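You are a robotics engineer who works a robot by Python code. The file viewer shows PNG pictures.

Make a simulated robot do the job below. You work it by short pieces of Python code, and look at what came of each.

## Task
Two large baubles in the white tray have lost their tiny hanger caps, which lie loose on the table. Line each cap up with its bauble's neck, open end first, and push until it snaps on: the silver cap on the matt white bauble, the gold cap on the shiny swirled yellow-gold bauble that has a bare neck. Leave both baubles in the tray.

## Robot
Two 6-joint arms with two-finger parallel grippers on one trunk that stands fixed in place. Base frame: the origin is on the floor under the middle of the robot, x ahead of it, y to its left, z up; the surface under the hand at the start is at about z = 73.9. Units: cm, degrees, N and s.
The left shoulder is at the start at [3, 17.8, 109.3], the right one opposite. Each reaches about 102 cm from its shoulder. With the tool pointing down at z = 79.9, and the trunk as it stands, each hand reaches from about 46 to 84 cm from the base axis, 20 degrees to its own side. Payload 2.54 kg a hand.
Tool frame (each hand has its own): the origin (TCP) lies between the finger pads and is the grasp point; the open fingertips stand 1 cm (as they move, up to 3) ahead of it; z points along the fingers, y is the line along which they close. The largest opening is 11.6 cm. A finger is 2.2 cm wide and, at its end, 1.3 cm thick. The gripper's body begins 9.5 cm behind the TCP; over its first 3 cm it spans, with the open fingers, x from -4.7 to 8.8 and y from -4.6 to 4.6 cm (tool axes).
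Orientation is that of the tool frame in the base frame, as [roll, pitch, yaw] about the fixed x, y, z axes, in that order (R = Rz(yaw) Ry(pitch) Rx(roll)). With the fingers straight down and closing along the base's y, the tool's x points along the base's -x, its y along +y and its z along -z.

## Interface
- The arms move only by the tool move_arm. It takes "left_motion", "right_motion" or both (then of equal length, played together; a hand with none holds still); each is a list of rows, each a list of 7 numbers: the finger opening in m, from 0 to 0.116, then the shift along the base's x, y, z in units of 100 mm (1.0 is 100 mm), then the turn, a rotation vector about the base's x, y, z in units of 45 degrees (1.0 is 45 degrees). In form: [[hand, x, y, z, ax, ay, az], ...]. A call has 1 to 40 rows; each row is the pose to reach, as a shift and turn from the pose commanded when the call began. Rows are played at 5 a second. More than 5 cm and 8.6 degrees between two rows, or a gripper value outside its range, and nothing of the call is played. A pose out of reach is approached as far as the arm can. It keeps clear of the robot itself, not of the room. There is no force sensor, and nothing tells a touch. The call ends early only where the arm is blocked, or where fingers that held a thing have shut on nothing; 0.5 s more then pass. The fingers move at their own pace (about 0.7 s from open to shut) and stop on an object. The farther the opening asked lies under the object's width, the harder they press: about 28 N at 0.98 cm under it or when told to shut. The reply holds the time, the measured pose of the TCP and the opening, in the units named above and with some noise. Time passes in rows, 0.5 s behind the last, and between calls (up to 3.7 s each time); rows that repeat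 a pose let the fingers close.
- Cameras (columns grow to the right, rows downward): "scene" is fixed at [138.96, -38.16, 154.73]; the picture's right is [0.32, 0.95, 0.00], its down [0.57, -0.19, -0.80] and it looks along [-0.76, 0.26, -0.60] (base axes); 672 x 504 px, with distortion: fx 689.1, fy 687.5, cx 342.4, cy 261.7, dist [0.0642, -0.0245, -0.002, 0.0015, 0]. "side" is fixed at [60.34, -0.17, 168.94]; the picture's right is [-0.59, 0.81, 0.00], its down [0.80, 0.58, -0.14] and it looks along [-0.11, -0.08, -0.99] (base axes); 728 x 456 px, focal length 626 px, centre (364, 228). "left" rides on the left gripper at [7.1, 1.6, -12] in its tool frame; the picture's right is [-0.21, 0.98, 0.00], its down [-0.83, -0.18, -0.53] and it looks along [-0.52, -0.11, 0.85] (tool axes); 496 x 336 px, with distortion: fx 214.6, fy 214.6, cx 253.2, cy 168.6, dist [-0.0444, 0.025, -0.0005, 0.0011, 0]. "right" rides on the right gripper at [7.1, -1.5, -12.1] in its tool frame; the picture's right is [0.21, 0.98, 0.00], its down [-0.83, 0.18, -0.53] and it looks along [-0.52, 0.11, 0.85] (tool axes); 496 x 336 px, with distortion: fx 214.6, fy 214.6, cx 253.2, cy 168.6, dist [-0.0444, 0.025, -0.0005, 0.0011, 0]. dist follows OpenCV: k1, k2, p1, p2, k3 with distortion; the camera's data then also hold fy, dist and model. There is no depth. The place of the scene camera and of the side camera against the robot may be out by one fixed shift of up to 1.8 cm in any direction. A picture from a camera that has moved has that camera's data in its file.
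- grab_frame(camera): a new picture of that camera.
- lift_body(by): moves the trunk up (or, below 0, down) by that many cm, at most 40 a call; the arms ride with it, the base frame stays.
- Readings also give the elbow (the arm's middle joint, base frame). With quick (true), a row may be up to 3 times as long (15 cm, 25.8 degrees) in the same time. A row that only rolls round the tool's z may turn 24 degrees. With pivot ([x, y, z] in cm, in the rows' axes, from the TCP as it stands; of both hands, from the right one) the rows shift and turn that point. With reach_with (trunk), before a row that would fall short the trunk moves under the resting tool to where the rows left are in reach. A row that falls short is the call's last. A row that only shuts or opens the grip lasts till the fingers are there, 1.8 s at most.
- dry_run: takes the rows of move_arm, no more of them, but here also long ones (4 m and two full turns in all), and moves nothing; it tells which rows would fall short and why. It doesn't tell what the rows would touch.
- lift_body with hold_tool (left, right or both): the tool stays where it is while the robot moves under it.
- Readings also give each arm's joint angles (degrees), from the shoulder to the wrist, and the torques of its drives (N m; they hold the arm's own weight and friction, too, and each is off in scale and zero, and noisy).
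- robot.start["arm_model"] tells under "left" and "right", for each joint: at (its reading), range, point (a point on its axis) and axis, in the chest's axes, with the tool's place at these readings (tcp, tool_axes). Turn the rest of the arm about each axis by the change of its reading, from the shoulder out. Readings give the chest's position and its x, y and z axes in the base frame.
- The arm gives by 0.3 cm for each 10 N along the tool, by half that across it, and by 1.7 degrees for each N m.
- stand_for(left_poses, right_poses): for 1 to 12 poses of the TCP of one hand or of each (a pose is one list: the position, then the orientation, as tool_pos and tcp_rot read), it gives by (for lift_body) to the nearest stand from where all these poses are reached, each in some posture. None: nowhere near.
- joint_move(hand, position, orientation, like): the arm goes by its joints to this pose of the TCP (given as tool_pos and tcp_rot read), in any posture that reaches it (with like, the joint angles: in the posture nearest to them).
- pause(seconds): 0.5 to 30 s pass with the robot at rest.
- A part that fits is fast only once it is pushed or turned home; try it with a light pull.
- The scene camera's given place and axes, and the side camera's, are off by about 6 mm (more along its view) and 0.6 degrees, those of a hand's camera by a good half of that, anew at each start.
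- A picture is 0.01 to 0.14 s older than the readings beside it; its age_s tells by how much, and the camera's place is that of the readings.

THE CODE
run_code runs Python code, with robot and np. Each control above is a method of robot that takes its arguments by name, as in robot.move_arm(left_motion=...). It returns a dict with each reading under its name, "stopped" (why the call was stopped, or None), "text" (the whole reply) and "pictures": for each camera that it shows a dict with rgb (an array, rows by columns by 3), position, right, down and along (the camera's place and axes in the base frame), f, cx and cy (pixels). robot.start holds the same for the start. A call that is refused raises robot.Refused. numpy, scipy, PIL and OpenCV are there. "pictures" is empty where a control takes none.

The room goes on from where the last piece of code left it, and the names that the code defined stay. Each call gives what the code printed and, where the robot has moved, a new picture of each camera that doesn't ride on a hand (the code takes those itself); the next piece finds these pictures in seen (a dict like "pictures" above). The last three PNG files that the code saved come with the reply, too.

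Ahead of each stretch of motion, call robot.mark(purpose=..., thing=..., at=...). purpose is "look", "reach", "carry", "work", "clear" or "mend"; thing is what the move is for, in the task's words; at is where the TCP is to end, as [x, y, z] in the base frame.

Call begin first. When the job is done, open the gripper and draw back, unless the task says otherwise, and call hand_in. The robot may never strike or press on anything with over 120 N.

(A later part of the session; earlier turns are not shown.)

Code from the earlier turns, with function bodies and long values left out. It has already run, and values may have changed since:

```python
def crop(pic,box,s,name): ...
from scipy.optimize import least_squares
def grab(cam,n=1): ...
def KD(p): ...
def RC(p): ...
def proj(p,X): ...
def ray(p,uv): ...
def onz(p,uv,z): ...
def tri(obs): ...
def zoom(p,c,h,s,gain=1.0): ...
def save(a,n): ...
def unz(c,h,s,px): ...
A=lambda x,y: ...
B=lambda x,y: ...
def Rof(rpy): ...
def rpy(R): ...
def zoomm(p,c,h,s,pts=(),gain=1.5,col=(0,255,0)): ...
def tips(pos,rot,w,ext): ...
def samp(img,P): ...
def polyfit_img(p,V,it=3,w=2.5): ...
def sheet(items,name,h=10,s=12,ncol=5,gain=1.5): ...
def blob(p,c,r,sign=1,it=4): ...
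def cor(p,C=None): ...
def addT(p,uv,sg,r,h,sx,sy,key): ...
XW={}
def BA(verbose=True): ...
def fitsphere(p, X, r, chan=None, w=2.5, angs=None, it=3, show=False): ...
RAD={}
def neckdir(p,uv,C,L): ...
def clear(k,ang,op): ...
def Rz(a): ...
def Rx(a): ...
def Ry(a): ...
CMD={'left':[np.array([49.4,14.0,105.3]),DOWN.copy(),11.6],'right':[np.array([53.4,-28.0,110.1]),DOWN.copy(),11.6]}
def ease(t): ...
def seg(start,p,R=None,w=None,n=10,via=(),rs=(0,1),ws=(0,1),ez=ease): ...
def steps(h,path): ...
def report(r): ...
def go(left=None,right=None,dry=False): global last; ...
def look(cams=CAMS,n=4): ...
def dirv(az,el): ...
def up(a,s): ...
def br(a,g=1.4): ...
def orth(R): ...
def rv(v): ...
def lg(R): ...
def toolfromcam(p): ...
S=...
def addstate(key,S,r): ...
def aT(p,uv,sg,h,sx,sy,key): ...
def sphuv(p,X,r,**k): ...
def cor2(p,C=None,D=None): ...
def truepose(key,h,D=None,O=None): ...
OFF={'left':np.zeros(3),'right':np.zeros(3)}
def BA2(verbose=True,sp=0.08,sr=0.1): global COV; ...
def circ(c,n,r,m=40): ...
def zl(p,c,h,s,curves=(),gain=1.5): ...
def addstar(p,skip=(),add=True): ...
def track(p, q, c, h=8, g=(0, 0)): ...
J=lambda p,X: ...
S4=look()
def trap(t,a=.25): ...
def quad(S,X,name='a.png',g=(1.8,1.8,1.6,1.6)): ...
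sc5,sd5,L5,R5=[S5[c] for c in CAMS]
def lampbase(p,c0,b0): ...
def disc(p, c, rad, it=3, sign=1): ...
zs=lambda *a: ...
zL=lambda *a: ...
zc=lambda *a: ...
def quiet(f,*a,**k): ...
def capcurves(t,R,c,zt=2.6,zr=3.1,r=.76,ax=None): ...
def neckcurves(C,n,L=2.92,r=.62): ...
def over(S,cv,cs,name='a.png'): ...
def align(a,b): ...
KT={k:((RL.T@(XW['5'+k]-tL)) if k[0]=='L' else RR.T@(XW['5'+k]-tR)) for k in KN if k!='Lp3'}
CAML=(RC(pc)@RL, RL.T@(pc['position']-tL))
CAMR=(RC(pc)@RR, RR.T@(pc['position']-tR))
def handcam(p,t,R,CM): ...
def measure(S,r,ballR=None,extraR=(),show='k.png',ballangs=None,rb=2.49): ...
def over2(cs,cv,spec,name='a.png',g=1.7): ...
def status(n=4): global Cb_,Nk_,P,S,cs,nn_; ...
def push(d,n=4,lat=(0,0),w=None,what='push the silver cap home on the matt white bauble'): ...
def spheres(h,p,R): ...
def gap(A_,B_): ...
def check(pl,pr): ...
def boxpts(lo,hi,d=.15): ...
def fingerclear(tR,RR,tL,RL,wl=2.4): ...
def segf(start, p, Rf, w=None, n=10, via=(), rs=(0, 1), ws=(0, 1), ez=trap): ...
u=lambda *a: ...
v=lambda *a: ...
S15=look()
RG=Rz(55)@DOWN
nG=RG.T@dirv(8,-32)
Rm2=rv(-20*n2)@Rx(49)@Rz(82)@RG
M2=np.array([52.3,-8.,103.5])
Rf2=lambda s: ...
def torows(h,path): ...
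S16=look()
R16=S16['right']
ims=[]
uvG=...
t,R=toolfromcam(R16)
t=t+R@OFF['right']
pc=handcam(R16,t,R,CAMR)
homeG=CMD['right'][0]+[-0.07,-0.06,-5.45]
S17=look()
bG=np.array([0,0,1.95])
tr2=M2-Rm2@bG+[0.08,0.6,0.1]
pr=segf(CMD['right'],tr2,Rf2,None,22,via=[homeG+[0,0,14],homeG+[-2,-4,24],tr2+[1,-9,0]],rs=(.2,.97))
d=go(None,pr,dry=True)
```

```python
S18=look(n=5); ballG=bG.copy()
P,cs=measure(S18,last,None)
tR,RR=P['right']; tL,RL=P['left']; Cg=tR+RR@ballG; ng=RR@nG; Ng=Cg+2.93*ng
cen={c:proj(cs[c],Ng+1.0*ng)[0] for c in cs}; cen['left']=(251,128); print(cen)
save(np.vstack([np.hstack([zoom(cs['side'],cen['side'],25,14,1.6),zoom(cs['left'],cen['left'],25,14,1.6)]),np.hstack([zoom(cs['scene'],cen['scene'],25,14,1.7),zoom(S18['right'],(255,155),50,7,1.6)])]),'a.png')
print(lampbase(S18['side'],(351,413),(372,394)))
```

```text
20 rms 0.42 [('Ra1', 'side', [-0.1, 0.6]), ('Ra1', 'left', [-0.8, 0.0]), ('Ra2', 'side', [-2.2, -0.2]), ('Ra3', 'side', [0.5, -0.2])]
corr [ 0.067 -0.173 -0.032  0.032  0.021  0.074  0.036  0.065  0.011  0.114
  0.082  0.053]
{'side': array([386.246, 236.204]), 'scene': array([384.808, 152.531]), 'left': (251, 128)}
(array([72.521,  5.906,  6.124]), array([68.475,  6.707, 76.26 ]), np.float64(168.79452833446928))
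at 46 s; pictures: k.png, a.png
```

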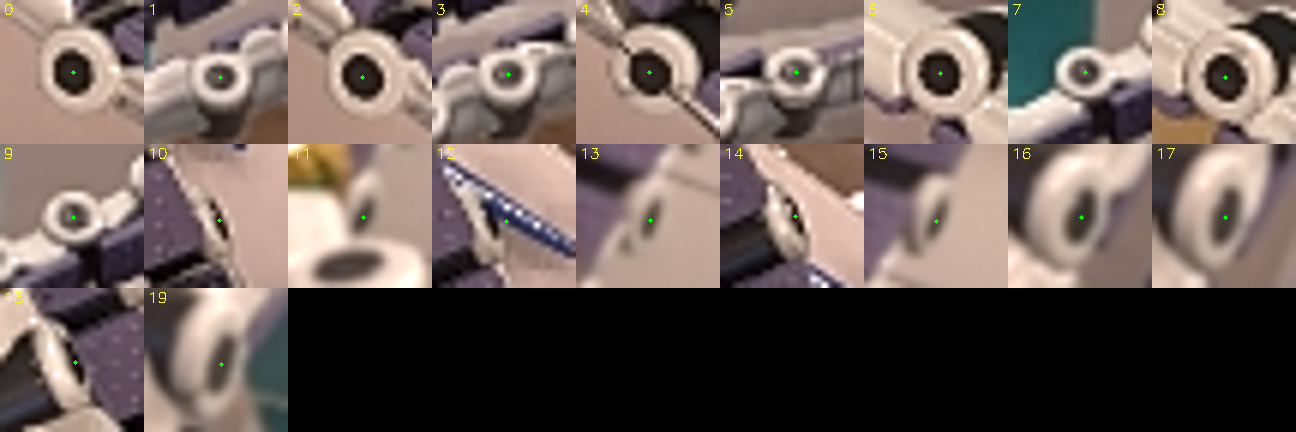

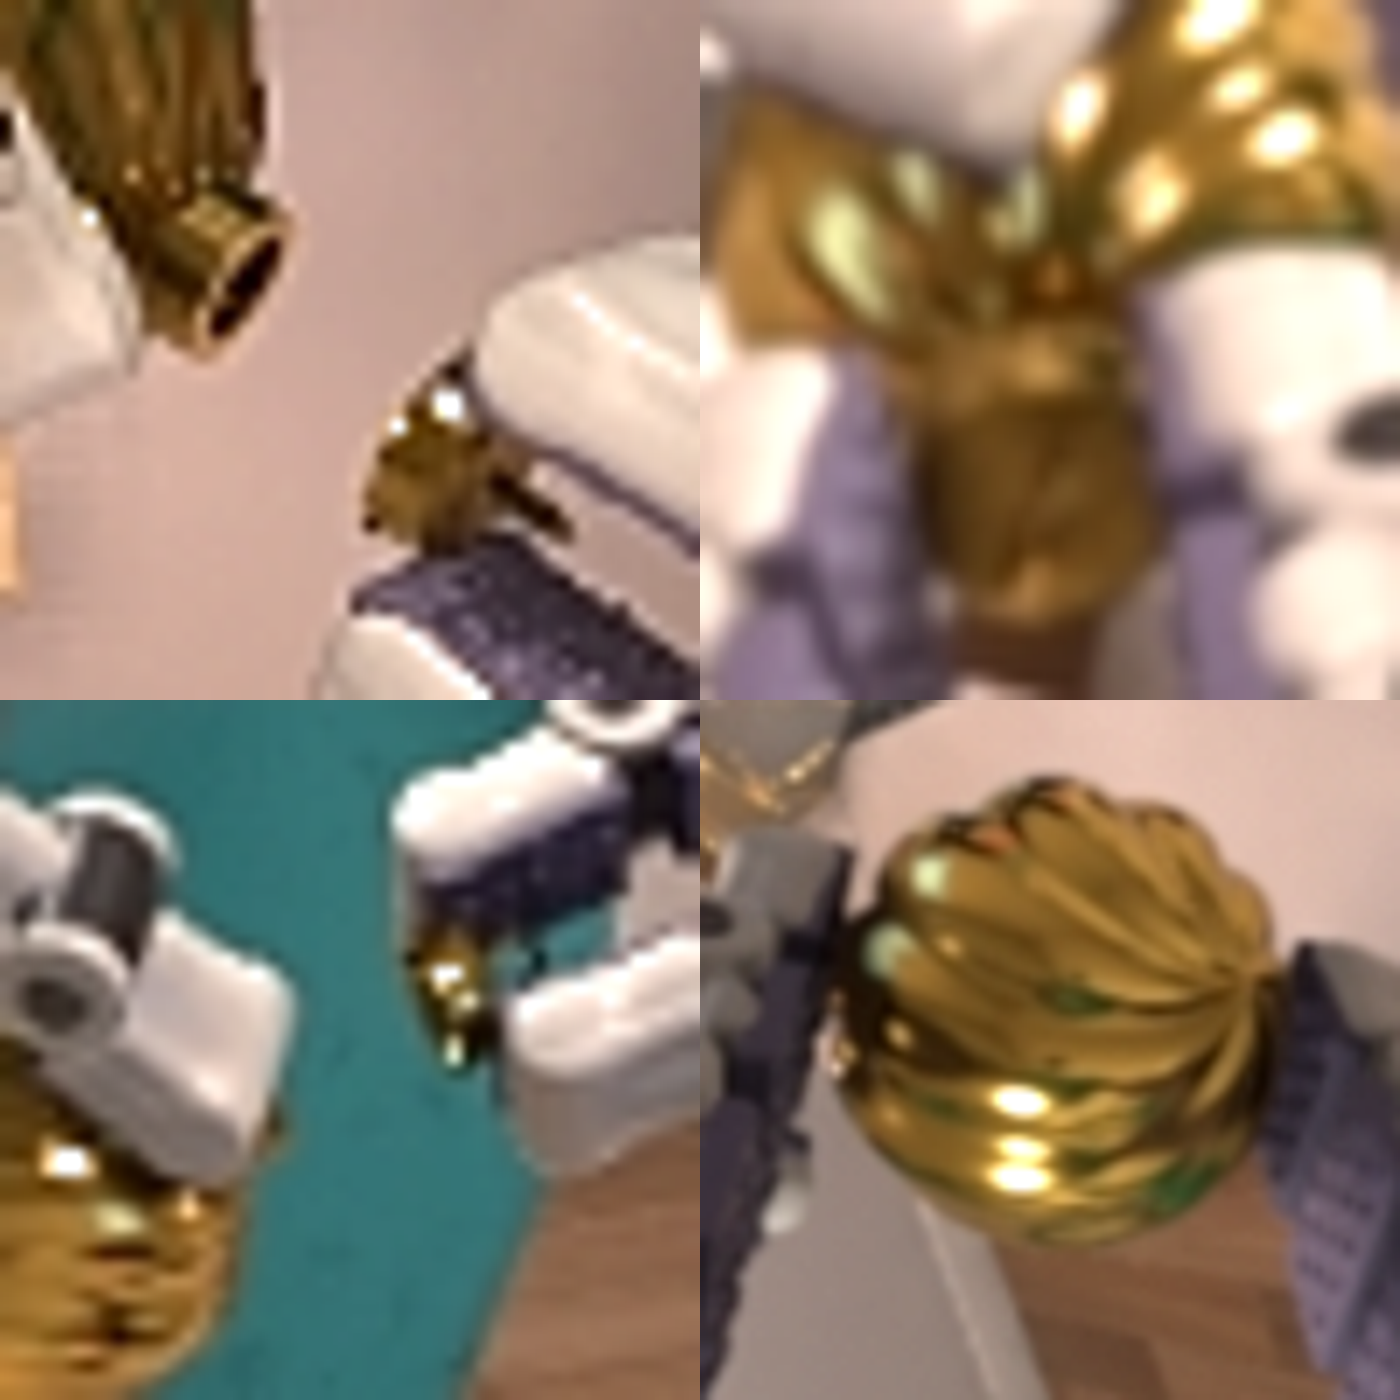

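```python
# add the right fingers' outer-face discs (seen by the scene camera), drop the edge-on ones
KT2=dict(KT)
for k in list(KT):
    if k[0]=='R': KT2[k+'f']=np.array([1.2,KT[k][1],KT[k][2]])
def measure2(S,r,show=None):
    P0={h:(np.array(r[h+'_tool_pos']),Rof(r[h+'_tcp_rot'])) for h in('left','right')}
    cs={'side':cor(S['side']),'scene':cor(S['scene']),'left':handcam(S['left'],*P0['left'],CAML)}; O=[]
    for k,x in KT2.items():
        h='left' if k[0]=='L' else 'right'; X=P0[h][0]+P0[h][1]@x
        use=[('side',6,.15),('scene',5,.25)] if h=='left' else ([('scene',5,.25)] if k[-1]=='f' else [('left',6.5,.4)]+([('side',5,.4)] if k in('Ra1','Rb3','Ra3') else []))
        if k in('Ra1f',): continue
        for c,rad,sg in use:
            u0=proj(cs[c],X)[0]
            try: u=disc(S[c],u0,rad)
            except Exception: continue
            if np.linalg.norm(u-u0)<3.5: O.append((k,c,h,x,u,sg))
    def un(x): return {h:(P0[h][0]+x[6*i:6*i+3],rv(x[6*i+3:6*i+6])@P0[h][1]) for i,h in enumerate(('left','right'))}
    def f(x,rep=False):
        P=un(x); cs['left']=handcam(S['left'],*P['left'],CAML); e=[(proj(cs[c],P[h][0]+P[h][1]@X)[0]-u) for k,c,h,X,u,sg in O]
        if rep: print(len(O),'rms %.2f'%np.sqrt(np.mean(np.square(e))),[(o[0],o[1],v.round(1).tolist()) for o,v in zip(O,e) if np.abs(v).max()>.45])
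        return np.concatenate([v/o[5] for v,o in zip(e,O)]+[x/np.tile([.08]*3+[.1]*3,2)])
    s=least_squares(f,np.zeros(12),loss='cauchy',f_scale=2); f(s.x,True); print('corr',s.x)
    if show: sheet([(S[o[1]],o[4]) for o in O],show,h=12,s=6,ncol=9)
    P=un(s.x); cs['right']=handcam(S['right'],*P['right'],CAMR); return P,cs
S18['left']=dict(grab('left',14),cam='left')
P,cs=measure2(S18,last,'k.png'); tR,RR=P['right']; tL,RL=P['left']
Cg=tR+RR@[0,0,1.97]; EE=[];ims=[]
for c,angs,ch in [('right',np.r_[45:165:3,215:340:3],[.2,.6,-1]),('scene',np.r_[5:120:4,180:255:4],[1,-.3,-.7]),('side',np.r_[295:372:3],[-.1,-.1,-1])]:
    d,al,E,m=fitsphere(cs[c],Cg,2.42,chan=ch,angs=angs,w=3,it=1); EE.append((cs[c],ray(cs[c],E))); ims.append(zoomm(cs[c],proj(cs[c],Cg)[0],40,6,E))
def fr(x): return np.concatenate([np.linalg.norm(np.cross(D,x[:3]-p['position']),axis=1)-x[3] for p,D in EE])
s=least_squares(lambda x:np.r_[fr(x),3*(RR[:,1]@(x[:3]-tR)+0.025)],np.r_[Cg,2.42],loss='soft_l1',f_scale=.05); print(s.x,RR.T@(s.x[:3]-tR),np.std(fr(s.x))); Cg=s.x[:3]
print((fr(s.x)+s.x[3]).round(2))
save(np.hstack(ims),'b.png')
uN=unz(cen['side'],25,14,(243,284))
for L_ in (2.88,2.93,2.98): print(L_,neckdir(cs['side'],uN,Cg,L_))
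for L_ in (2.38,2.43,2.48): print('pole',neckdir(cs['right'],unz((255,155),50,7,(552,283)),Cg,L_))
print(RR@nG)
ims=[np.vstack([zl(cs['left'],(251,128),20,9,[],2.2),zl(cs['scene'],(378,156),10,18,[],2.2)])]
for z in (Cg[2]+.55,Cg[2]+.75,Cg[2]+.95):
    N_=onz(cs['side'],uN,z); L_=np.linalg.norm(N_-Cg); n_=(N_-Cg)/L_; print(L_,n_); cv=neckcurves(Cg,n_,L_)
    ims.append(np.vstack([zl(cs['left'],(251,128),20,9,[proj(cs['left'],x) for x in cv[:1]+[circ(N_,n_,.46)]],2.2),zl(cs['scene'],(378,156),10,18,[proj(cs['scene'],x) for x in cv],2.2)]))
save(np.hstack(ims),'a.png')
```

```text
24 rms 0.21 [('Ra1', 'left', [-0.8, -0.1]), ('Ra1', 'side', [-0.4, 0.5])]
corr [ 0.067 -0.171 -0.036  0.054  0.012  0.061  0.03   0.036 -0.012  0.032
  0.021  0.035]
[ 52.252  -7.362 103.668   2.401] [ 0.003 -0.009  1.979] 0.0636018935052056
[2.4  2.4  2.42 2.45 2.46 2.46 2.45 2.45 2.45 2.46 2.45 2.47 2.47 2.45
 2.45 2.45 2.45 2.43 2.21 2.21 2.44 2.44 2.42 2.44 2.43 2.43 2.42 2.4
 2.38 2.34 2.34 2.37 2.37 2.38 2.4  2.41 2.43 2.45 2.46 2.47 2.34 2.37
 2.42 2.42 2.44 2.45 2.4  2.33 2.36 2.35 2.27 2.23 2.36 2.36 2.39 2.36
 2.46 2.45 2.45 2.46 2.4  2.35 2.3  2.26 2.34 2.35 2.41 2.43 2.43 2.43
 2.43 2.43 2.4  2.35 2.32 2.36 2.4  2.42 2.43 2.43 2.41 2.38 2.43 2.41
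 2.41 2.43 2.45 2.45 2.45 2.45 2.45 2.43 2.39 2.37 2.37 2.37 2.41 2.43
 2.43 2.45 2.43 2.42 2.42 2.42 2.4  2.4  2.38 2.38 2.38 2.4  2.44 2.45
 2.41 2.39 2.36 2.32 2.28 2.28 2.32 2.32 2.32 2.34 2.45 2.47 2.48 2.48
 2.46 2.43 2.35 1.99 2.42 2.4  2.39 2.36 2.35 2.32 2.3  2.31 2.34 2.35
 2.36 2.4  2.4  2.4  2.38 2.41 2.4  2.36 2.33 2.32 2.3  2.3  2.38 2.38
 2.39 2.42]
2.88 (array([0.009, 0.949, 0.316]), np.float64(89.45262209881918), np.float64(18.431095057428088), np.float64(1.161860872494799))
2.93 (array([0.014, 0.935, 0.354]), np.float64(89.13882475796622), np.float64(20.720081072530945), np.float64(1.4523608724948645))
2.98 (array([0.018, 0.922, 0.387]), np.float64(88.85212898500751), np.float64(22.75231421633475), np.float64(1.747860872495039))
pole (array([-0.031, -0.939, -0.343]), np.float64(-91.88836181543923), np.float64(-20.063169072462948), np.float64(1.4588742592092103))
pole (array([-0.023, -0.95 , -0.312]), np.float64(-91.3905754200876), np.float64(-18.17493405964802), np.float64(1.6993742592092076))
pole (array([-0.016, -0.959, -0.283]), np.float64(-90.94602494681001), np.float64(-16.452150027682208), np.float64(1.9448742592092003))
[0.004 0.957 0.291]
2.764489440796714 [-0.006  0.98   0.199]
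2.82336108579167 [0.002 0.964 0.266]
2.895134506231973 [0.011 0.945 0.328]
at 46 s; pictures: k.png, b.png, a.png
```

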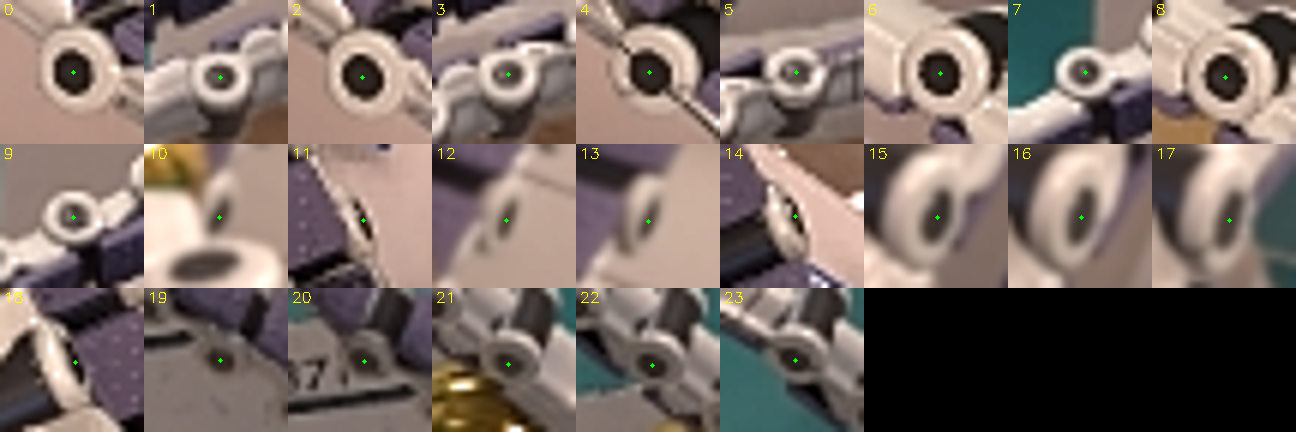

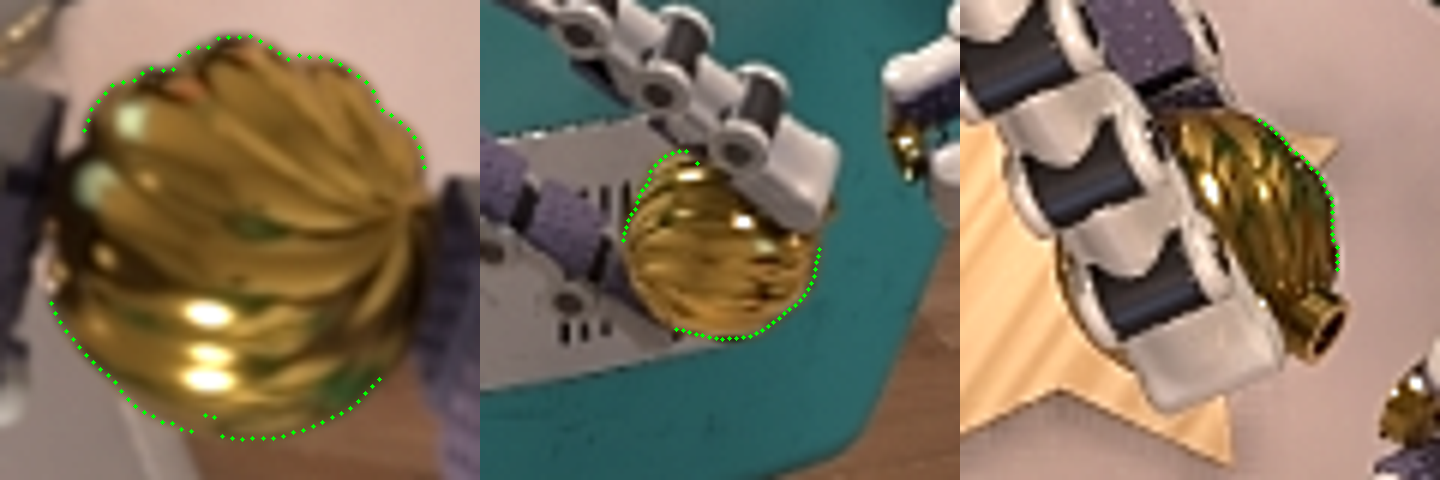

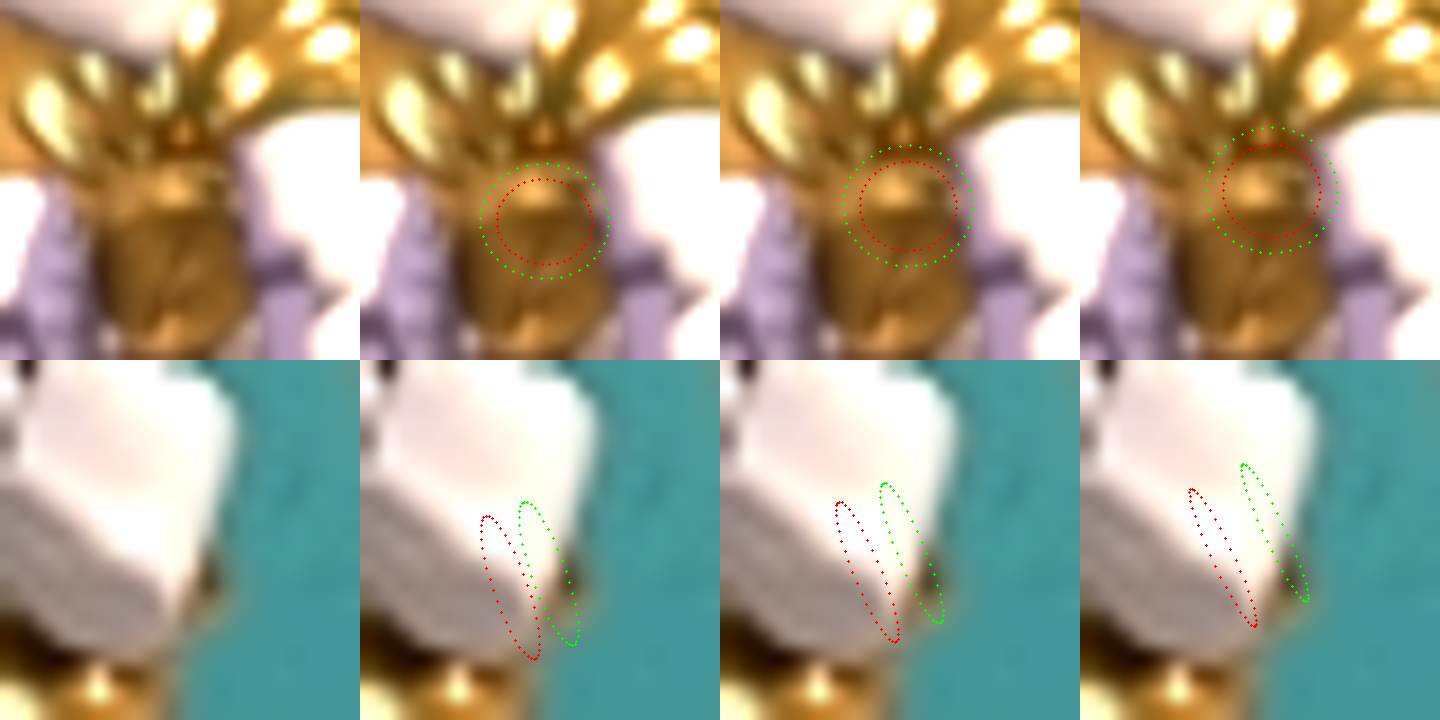

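```python
Ng=onz(cs['side'],uN,Cg[2]+.9); LG=np.linalg.norm(Ng-Cg); ng=(Ng-Cg)/LG; print(LG,ng)
def intool(p,uv,z):
    q=handcam(p,np.zeros(3),np.eye(3),CAML); return onz(q,uv,z)
print(intool(S15['left'],unz((255,150),35,10,(305,240)),2.75), intool(L5,zL(340,492),2.754))
def capc(t,R,c,zt): return capcurves(t,R,c,zt,zt+.5,.75)[:2]
ims=[]
for p,c in [(S4['left'],[-.047,0]),(S15['left'],[.03,0]),(S16['left'],[.03,0])]:
    q=handcam(p,np.zeros(3),np.eye(3),CAML); ims.append(np.vstack([zl(q,(250,137),14,14,[],2.6),zl(q,(250,137),14,14,[proj(q,x) for x in capc(np.zeros(3),np.eye(3),c,2.75)],2.6)]))
save(np.hstack(ims),'b.png')
Xr=tL+RL@[.03,0,3.0]
over2(cs,capc(tL,RL,[.03,0],2.75)+neckcurves(Cg,ng,LG),[('side',cen['side'],20,12),('scene',proj(cs['scene'],Xr)[0],8,30),('scene',(379,159),8,30)],g=2.0)
```

```text
2.8760314664836164 [0.009 0.95  0.313]
[0.039 0.025 2.75 ] [-0.05  -0.012  2.754]
at 46 s; pictures: b.png, a.png
```

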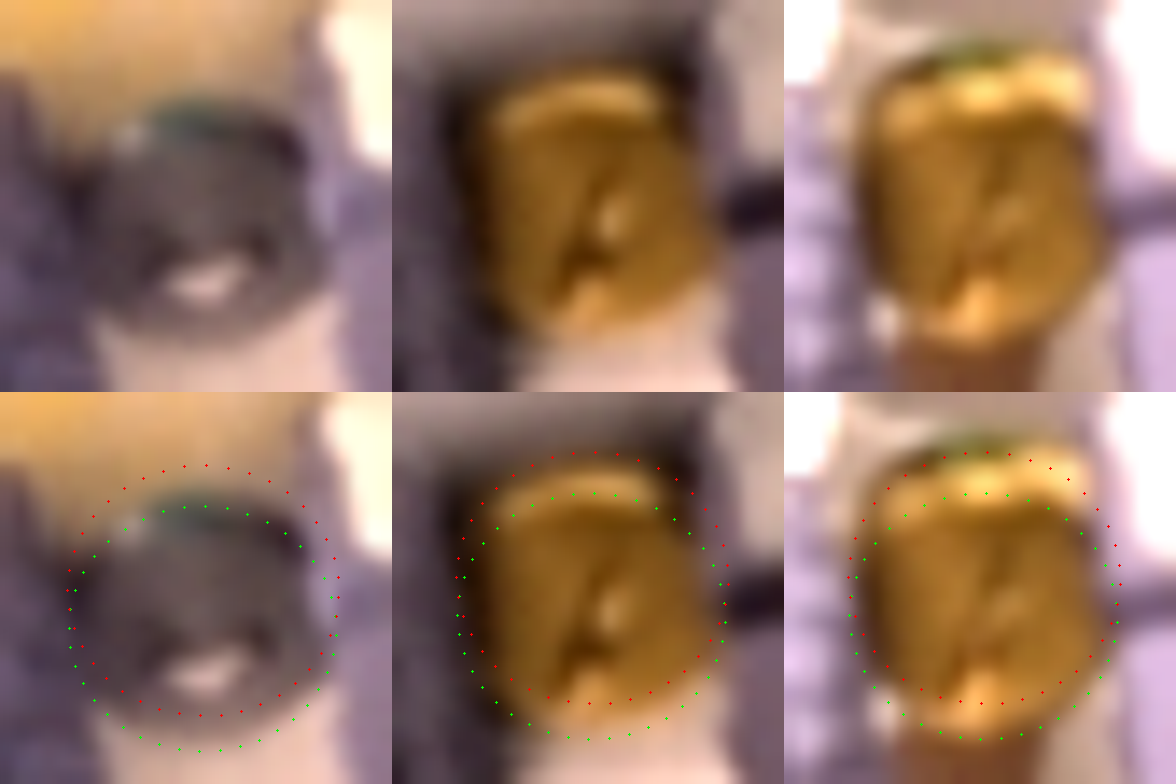

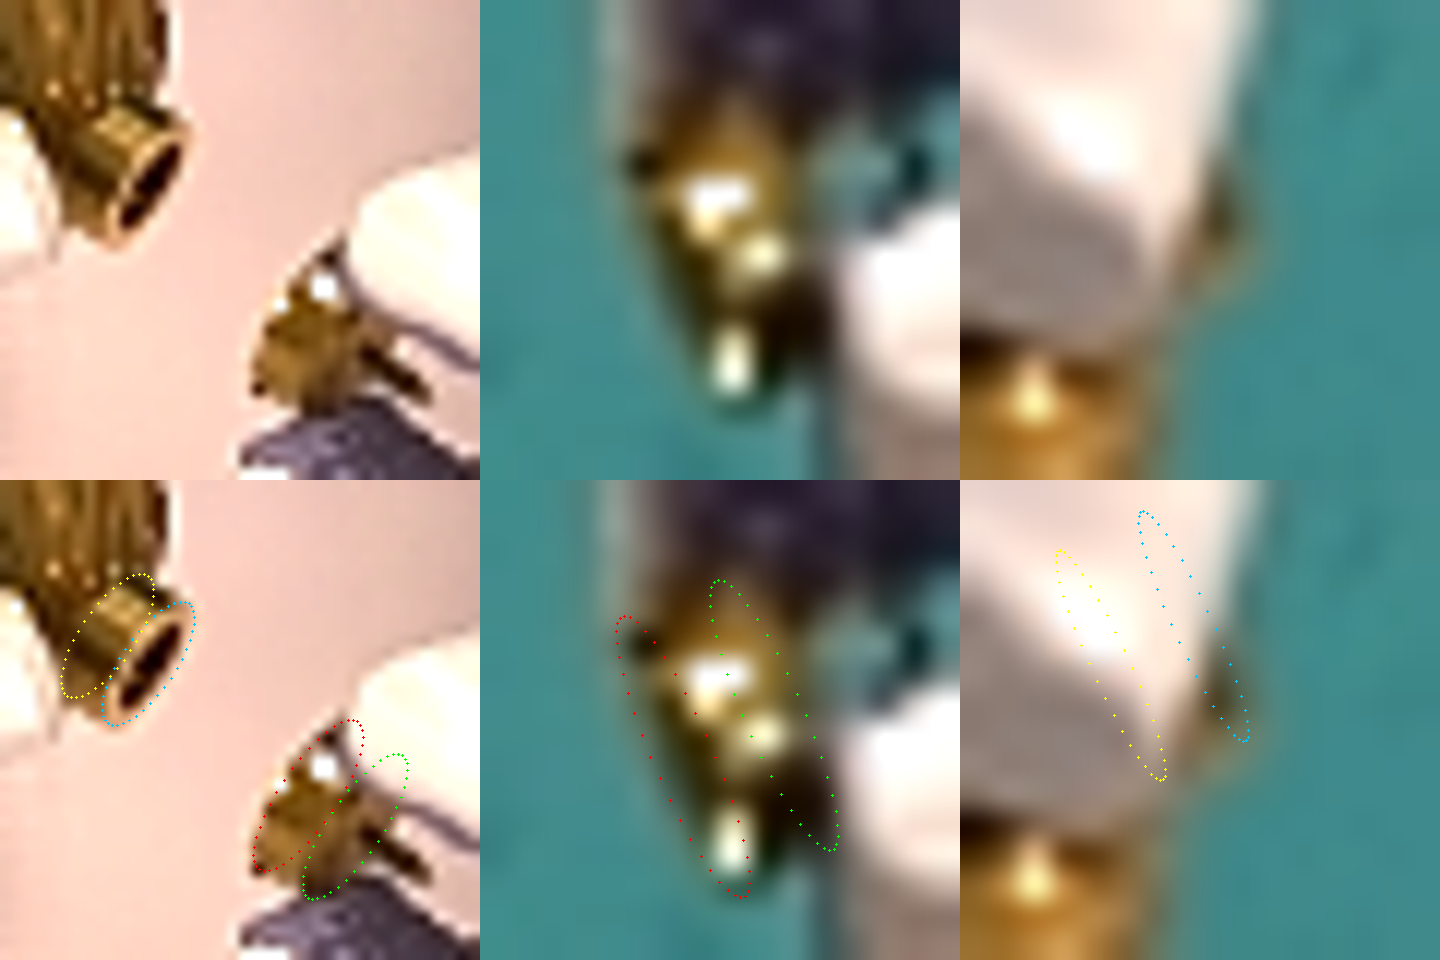

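```python
Ng=onz(cs['side'],uN,Cg[2]+.86); LG=np.linalg.norm(Ng-Cg); ng=(Ng-Cg)/LG
ballG=RR.T@(Cg-tR); nGR=RR.T@ng; rimL=np.array([0.05,-0.01,3.25]); H18=(S18,P,cs); Ng18=Ng.copy()
dR=align(RL[:,2],-ng); tdes=Ng+0.3*ng-dR@RL@rimL
print('finger clearance seated',fingerclear(tR,RR,tdes-0.7*ng,dR@RL,1.5),fingerclear(tR,RR,tdes-0.7*ng,dR@RL,2.6))
print('left true-cmd',tL-CMD['left'][0])
tgt=CMD['left'][0]+tdes-tL+[0,0,0.05]; Rt=dR@CMD['left'][1]; print(tgt,tdes-tL,lg(dR))
robot.mark(purpose='carry',thing='gold cap to the neck of the swirled yellow-gold bauble',at=[round(float(v),1) for v in tgt])
r=go(seg(CMD['left'],tgt,Rt,None,6,via=[tgt+0.7*ng],rs=(0,.8)))
```

```text
finger clearance seated 0.4502451956191642 0.8087062466785442
left true-cmd [0.157 0.275 0.254]
[ 52.106  -1.51  105.355] [-0.194 -1.524 -0.646] [ 0.655  0.148 -0.484]
stopped None t 47.3 chest [0.34, 0.04, 109.16]
left pos [52.1, -1.22, 105.52] err [-0.006  0.29   0.165] roterr [-0.23 -0.13  0.18] w 1.47 
    j [5.0, 33.0, 0.0, 142.3, 72.5, 95.2, 118.3] tq [0.72, -17.89, 1.0, -7.39, 1.45, 0.16, 0.29]
right pos [51.62, -8.86, 104.88] err [-0.194 -0.017  0.096] roterr [-0.09  0.23 -0.23] w 4.94 
    j [12.4, 15.1, 0.0, 135.5, 52.2, 82.7, -155.7] tq [-0.21, -11.65, 0.89, -12.51, 1.12, -0.09, 0.15]
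at 47 s; pictures: scene, side
```

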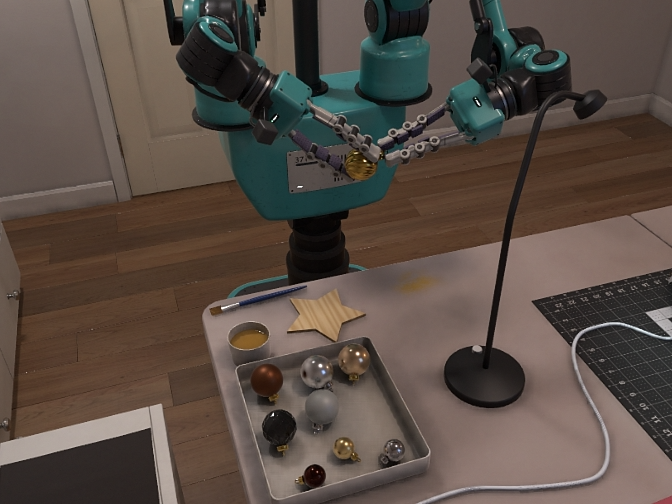

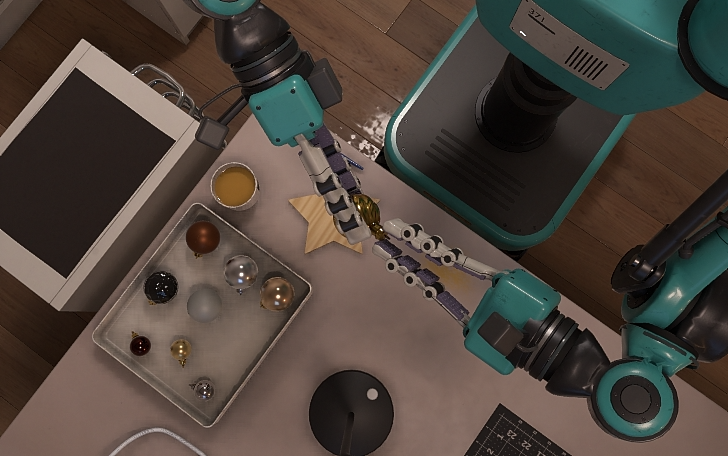

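```python
def status2(n=4):
    global S,P,cs,Cb_,nn_,Nk_
    S=look(n=n); P,cs=measure2(S,last)
    Cb_=P['right'][0]+P['right'][1]@ballG; nn_=P['right'][1]@nGR; Nk_=Cb_+LG*nn_; t,R=P['left']
    print('ball',Cb_,'neck moved',Nk_-Ng18,'left',t,'\nneck-rim in L',R.T@(Nk_-t)-rimL,'(old neck)',R.T@(Ng18-t)-rimL,'axis',R.T@nn_)
    print('bauble shift scene',track(S18['scene'],S['scene'],(358,168),9),'side',track(S18['side'],S['side'],(355,215),10),'in hand',track(S18['right'],S['right'],(262,150),18))
    over2(cs,capc(t,R,rimL[:2],rimL[2]-.5)+neckcurves(Cb_,nn_,LG),[('side',proj(cs['side'],Nk_)[0],22,12),('left',(251,135),22,12),('scene',proj(cs['scene'],Nk_)[0],12,22)],g=1.8)
    return S,P,cs
H19=status2()
```

```text
23 rms 0.26 [('Ra1', 'left', [-1.1, 0.8]), ('Ra1', 'side', [-0.4, 0.5])]
corr [ 0.152 -0.077 -0.038  0.049  0.012  0.005  0.011  0.042 -0.013 -0.009
  0.031  0.031]
ball [ 52.212  -7.356 103.666] neck moved [-0.039  0.006 -0.001] left [ 52.252  -1.297 105.482] 
neck-rim in L [0.026 0.055 0.214] (old neck) [0.048 0.023 0.219] axis [ 0.002 -0.002 -1.   ]
bauble shift scene (array([ 0.008, -0.08 ]), np.float64(5.915046401270197)) side (array([ 0.324, -0.303]), np.float64(9.022955631678693)) in hand (array([0.003, 0.001]), np.float64(0.596875491657953))
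at 47 s; pictures: a.png
```

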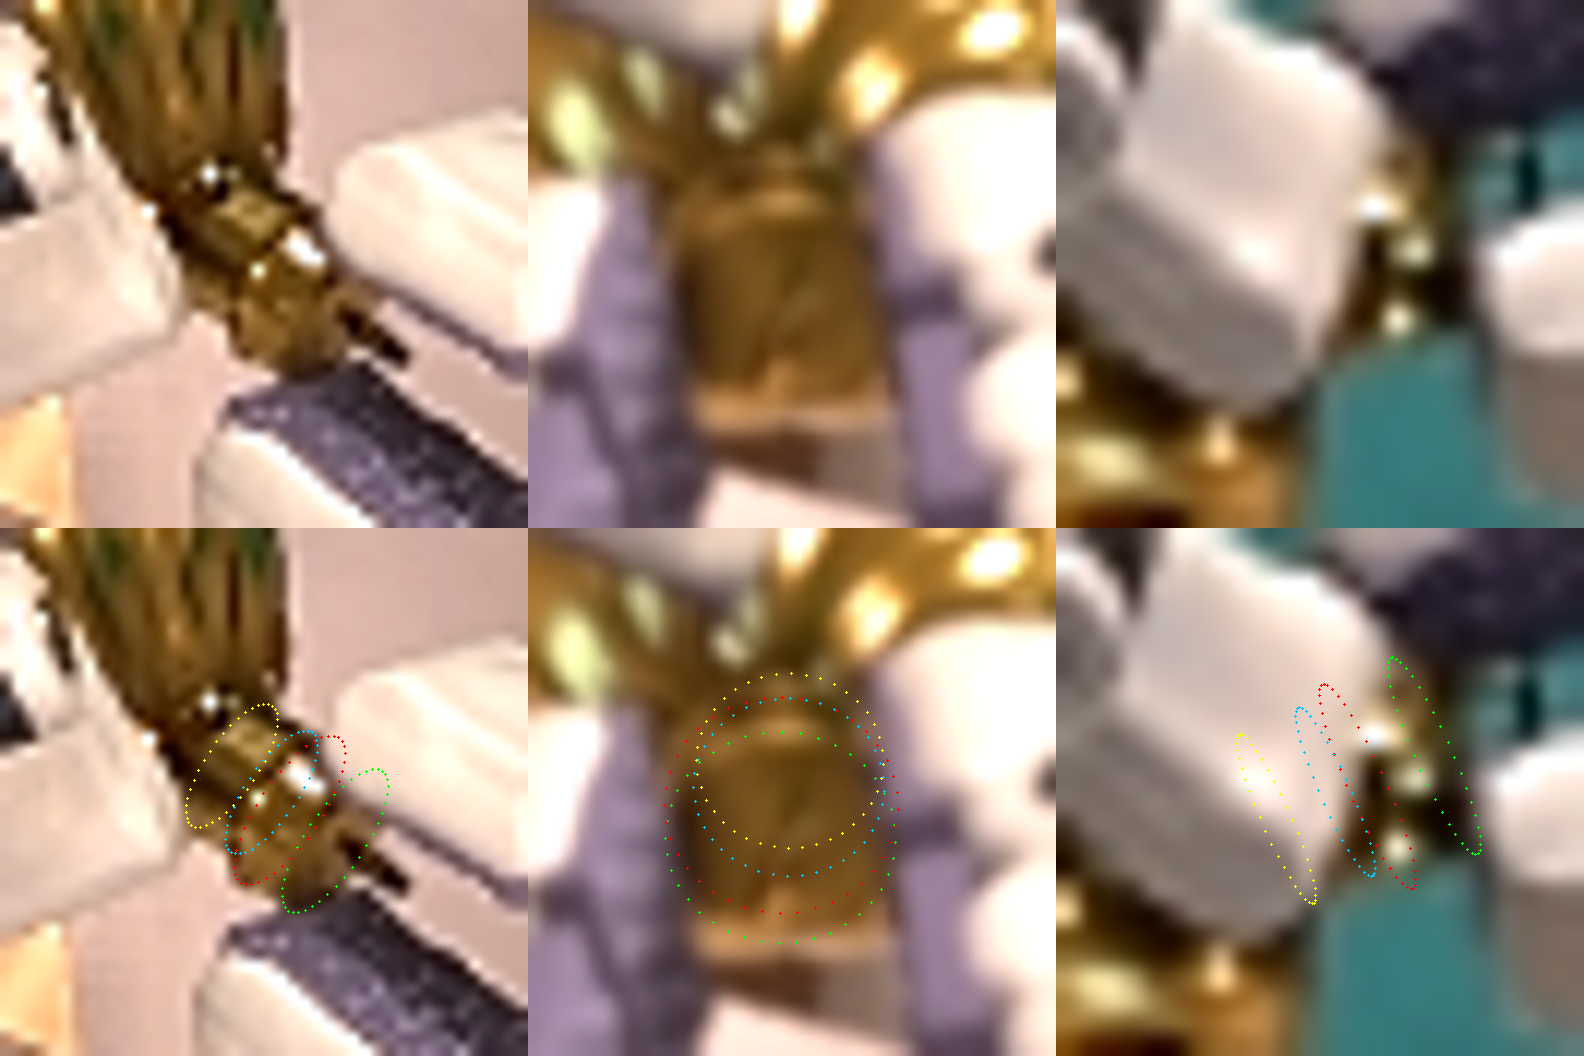

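```python
Rl=P['left'][1]; p0=CMD['left'][0]; lat=Rl@[-0.01,0.06,0]; ax=Rl[:,2]
path=[[p0+lat*a+ax*b,CMD['left'][1],CMD['left'][2]] for a,b in [(.8,.07),(1,.2),(1,.34),(1,.48),(1,.62)]]
robot.mark(purpose='work',thing='push the gold cap onto the neck of the swirled yellow-gold bauble',at=[round(float(v),1) for v in path[-1][0]])
r=go(path)
```

```text
stopped None t 48.7 chest [0.33, 0.04, 109.16]
left pos [51.94, -1.8, 105.27] err [-0.106  0.308  0.081] roterr [-0.28 -0.1   0.1 ] w 1.47 
    j [4.5, 33.0, 0.0, 142.8, 72.5, 94.6, 118.5] tq [-1.21, -19.07, 1.16, -6.52, 1.62, 0.54, 0.27]
right pos [51.59, -8.84, 104.95] err [-0.224  0.003  0.166] roterr [-0.17  0.29 -0.  ] w 4.94 
    j [12.6, 15.1, 0.0, 135.4, 52.1, 82.9, -155.8] tq [-1.98, -11.92, 0.85, -13.03, 1.63, -0.09, 0.15]
at 49 s; pictures: scene, side
```

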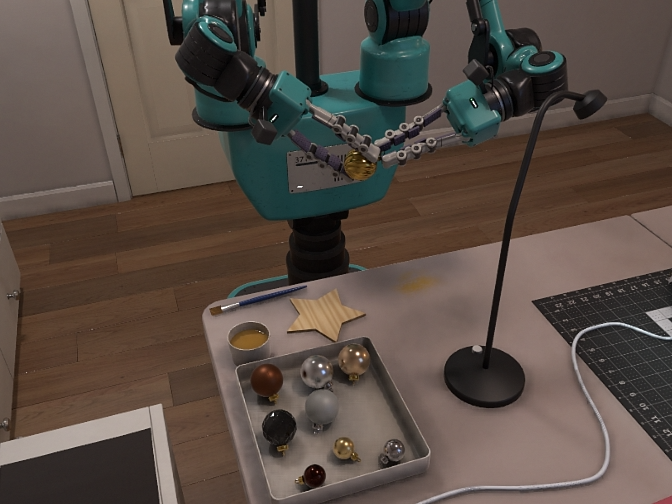

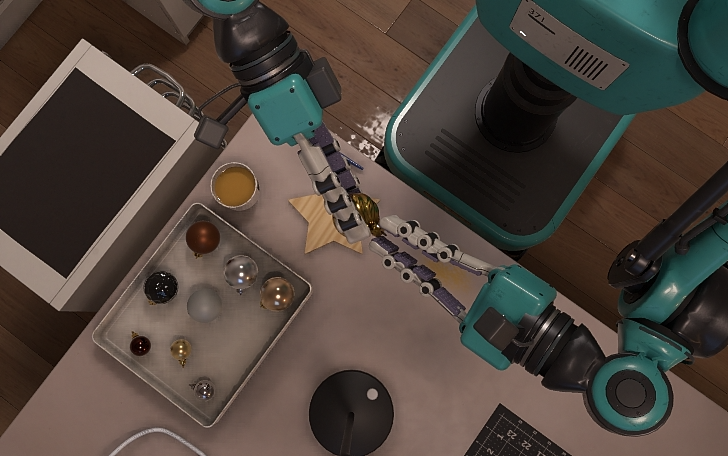

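```python
H20=status2(); print('cap in hand',track(H19[0]['left'],H20[0]['left'],(250,139),4))
```

```text
23 rms 0.35 [('Lm3', 'scene', [-0.8, -0.9]), ('Ra1', 'left', [-1.4, 1.0])]
corr [ 0.191  0.029  0.017  0.042  0.016  0.091  0.015 -0.079 -0.079  0.013
  0.028  0.01 ]
ball [ 52.179  -7.456 103.668] neck moved [-0.08  -0.094 -0.002] left [ 52.131  -1.771 105.287] 
neck-rim in L [ 0.126  0.023 -0.203] (old neck) [ 0.143 -0.06  -0.293] axis [ 0.     0.001 -1.   ]
bauble shift scene (array([-0.775, -0.033]), np.float64(5.05718041567362)) side (array([-0.483, -1.176]), np.float64(11.224305755387068)) in hand (array([ 0.027, -0.011]), np.float64(1.1242688499237585))
cap in hand (array([-0.023,  0.052]), np.float64(0.8083801817334383))
at 49 s; pictures: a.png
```

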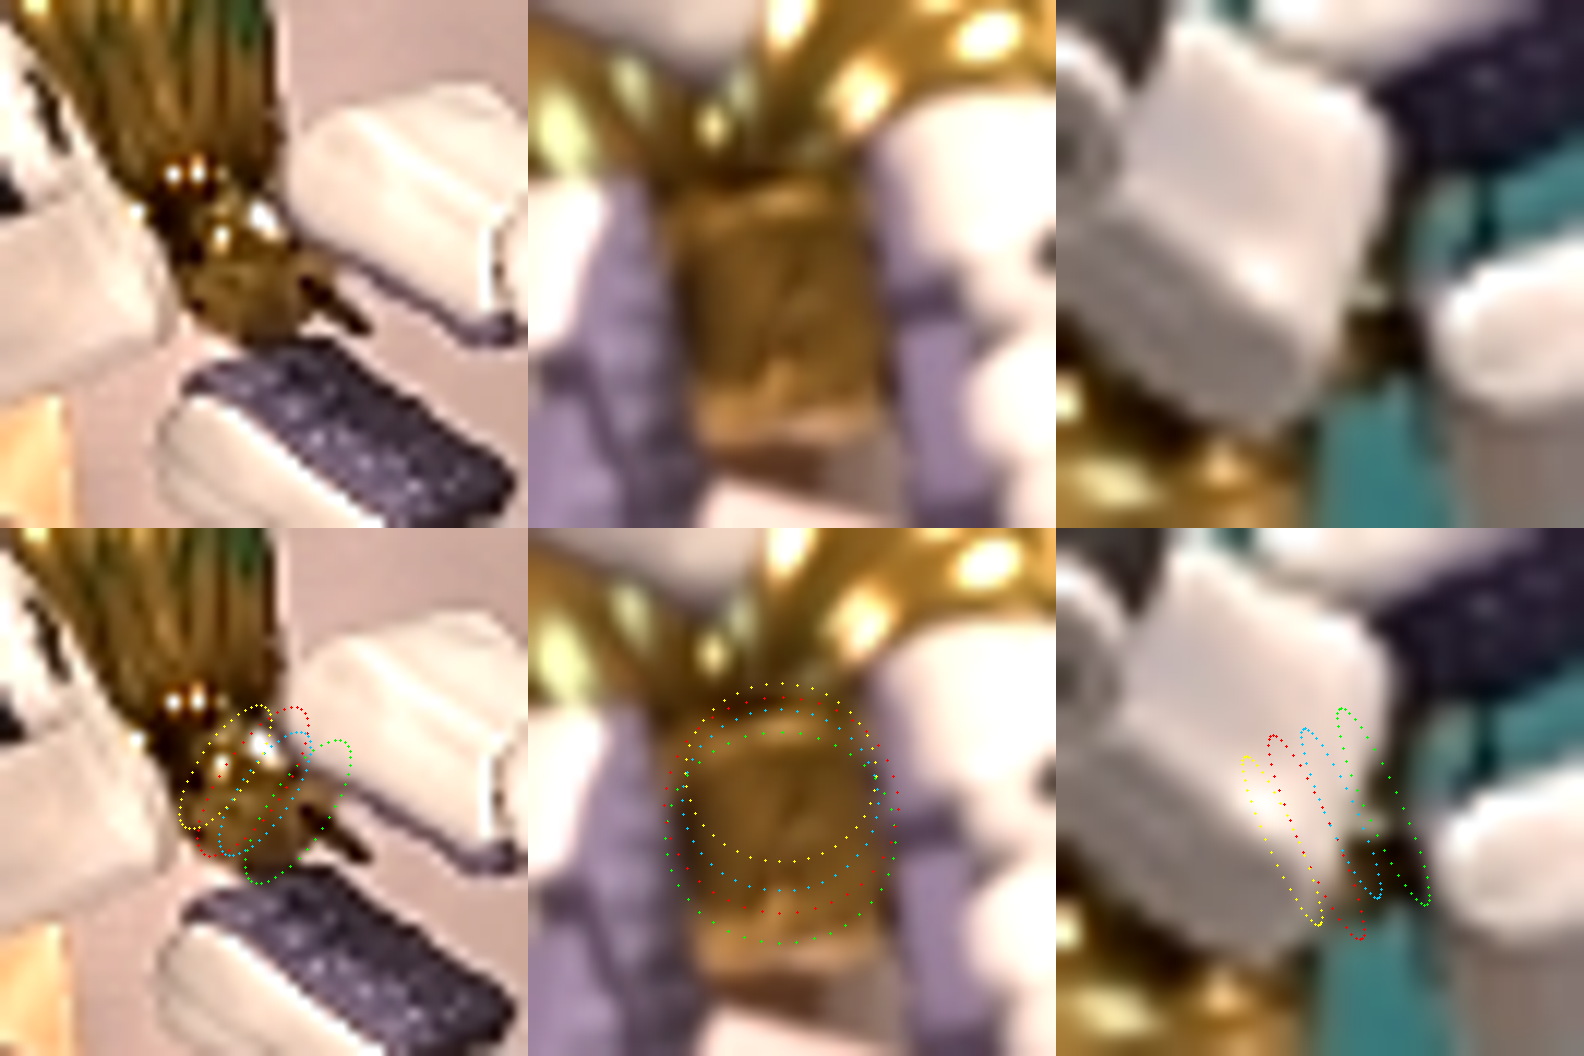

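```python
r=push(0.8,5,lat=(0.03,-0.02),what='press the gold cap home on the swirled yellow-gold bauble')
```

```text
stopped None t 50.2 chest [0.33, 0.04, 109.16]
left pos [52.06, -2.15, 105.38] err [-0.012  0.725  0.419] roterr [-0.28  0.01  0.32] w 1.47 
    j [4.0, 33.1, 0.0, 142.9, 72.6, 94.0, 118.7] tq [-4.82, -17.43, 1.33, -6.17, 1.64, 0.37, 0.25]
right pos [51.71, -9.27, 104.93] err [-0.104 -0.427  0.146] roterr [-0.5   0.14 -0.25] w 4.94 
    j [12.8, 15.1, 0.0, 135.3, 51.8, 82.9, -156.0] tq [-8.15, -12.32, 0.86, -13.23, 3.37, 0.62, 0.13]
at 50 s; pictures: scene, side
```

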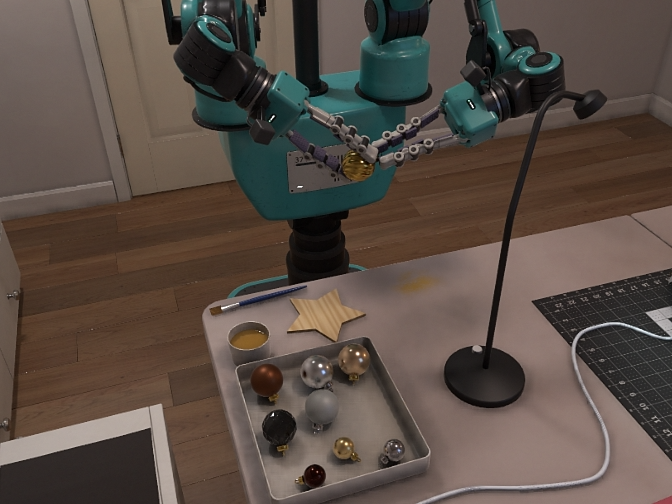

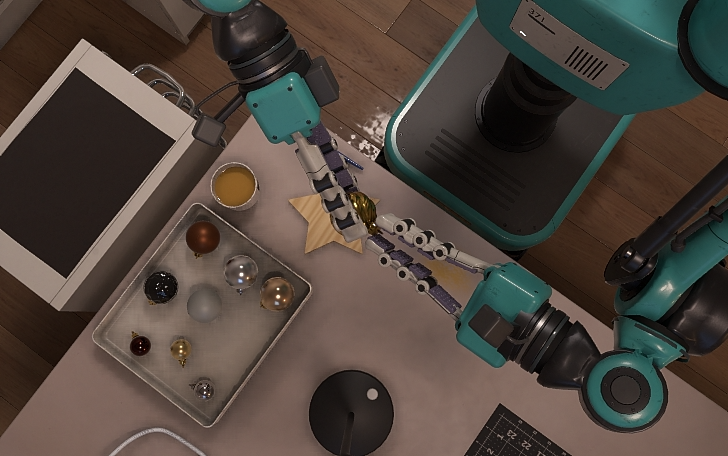

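```python
H21=status2(); print('cap in hand',track(H19[0]['left'],H21[0]['left'],(250,139),4))
```

```text
21 rms 0.18 [('Rb3f', 'scene', [0.8, 0.2])]
corr [ 0.144 -0.068 -0.154  0.019  0.016  0.052 -0.037  0.029 -0.067  0.025
 -0.016 -0.017]
ball [ 52.258  -7.787 103.654] neck moved [ 0.009 -0.42  -0.031] left [ 52.204  -2.218 105.226] 
neck-rim in L [ 0.124  0.013 -0.327] (old neck) [ 0.036 -0.027 -0.737] axis [-0.001 -0.007 -1.   ]
bauble shift scene (array([-2.788,  0.816]), np.float64(7.017113113376895)) side (array([-3.151, -2.399]), np.float64(9.803780612026875)) in hand (array([ 0.177, -0.41 ]), np.float64(4.890461319951782))
cap in hand (array([0.086, 0.396]), np.float64(2.7687182132991133))
at 50 s; pictures: a.png
```

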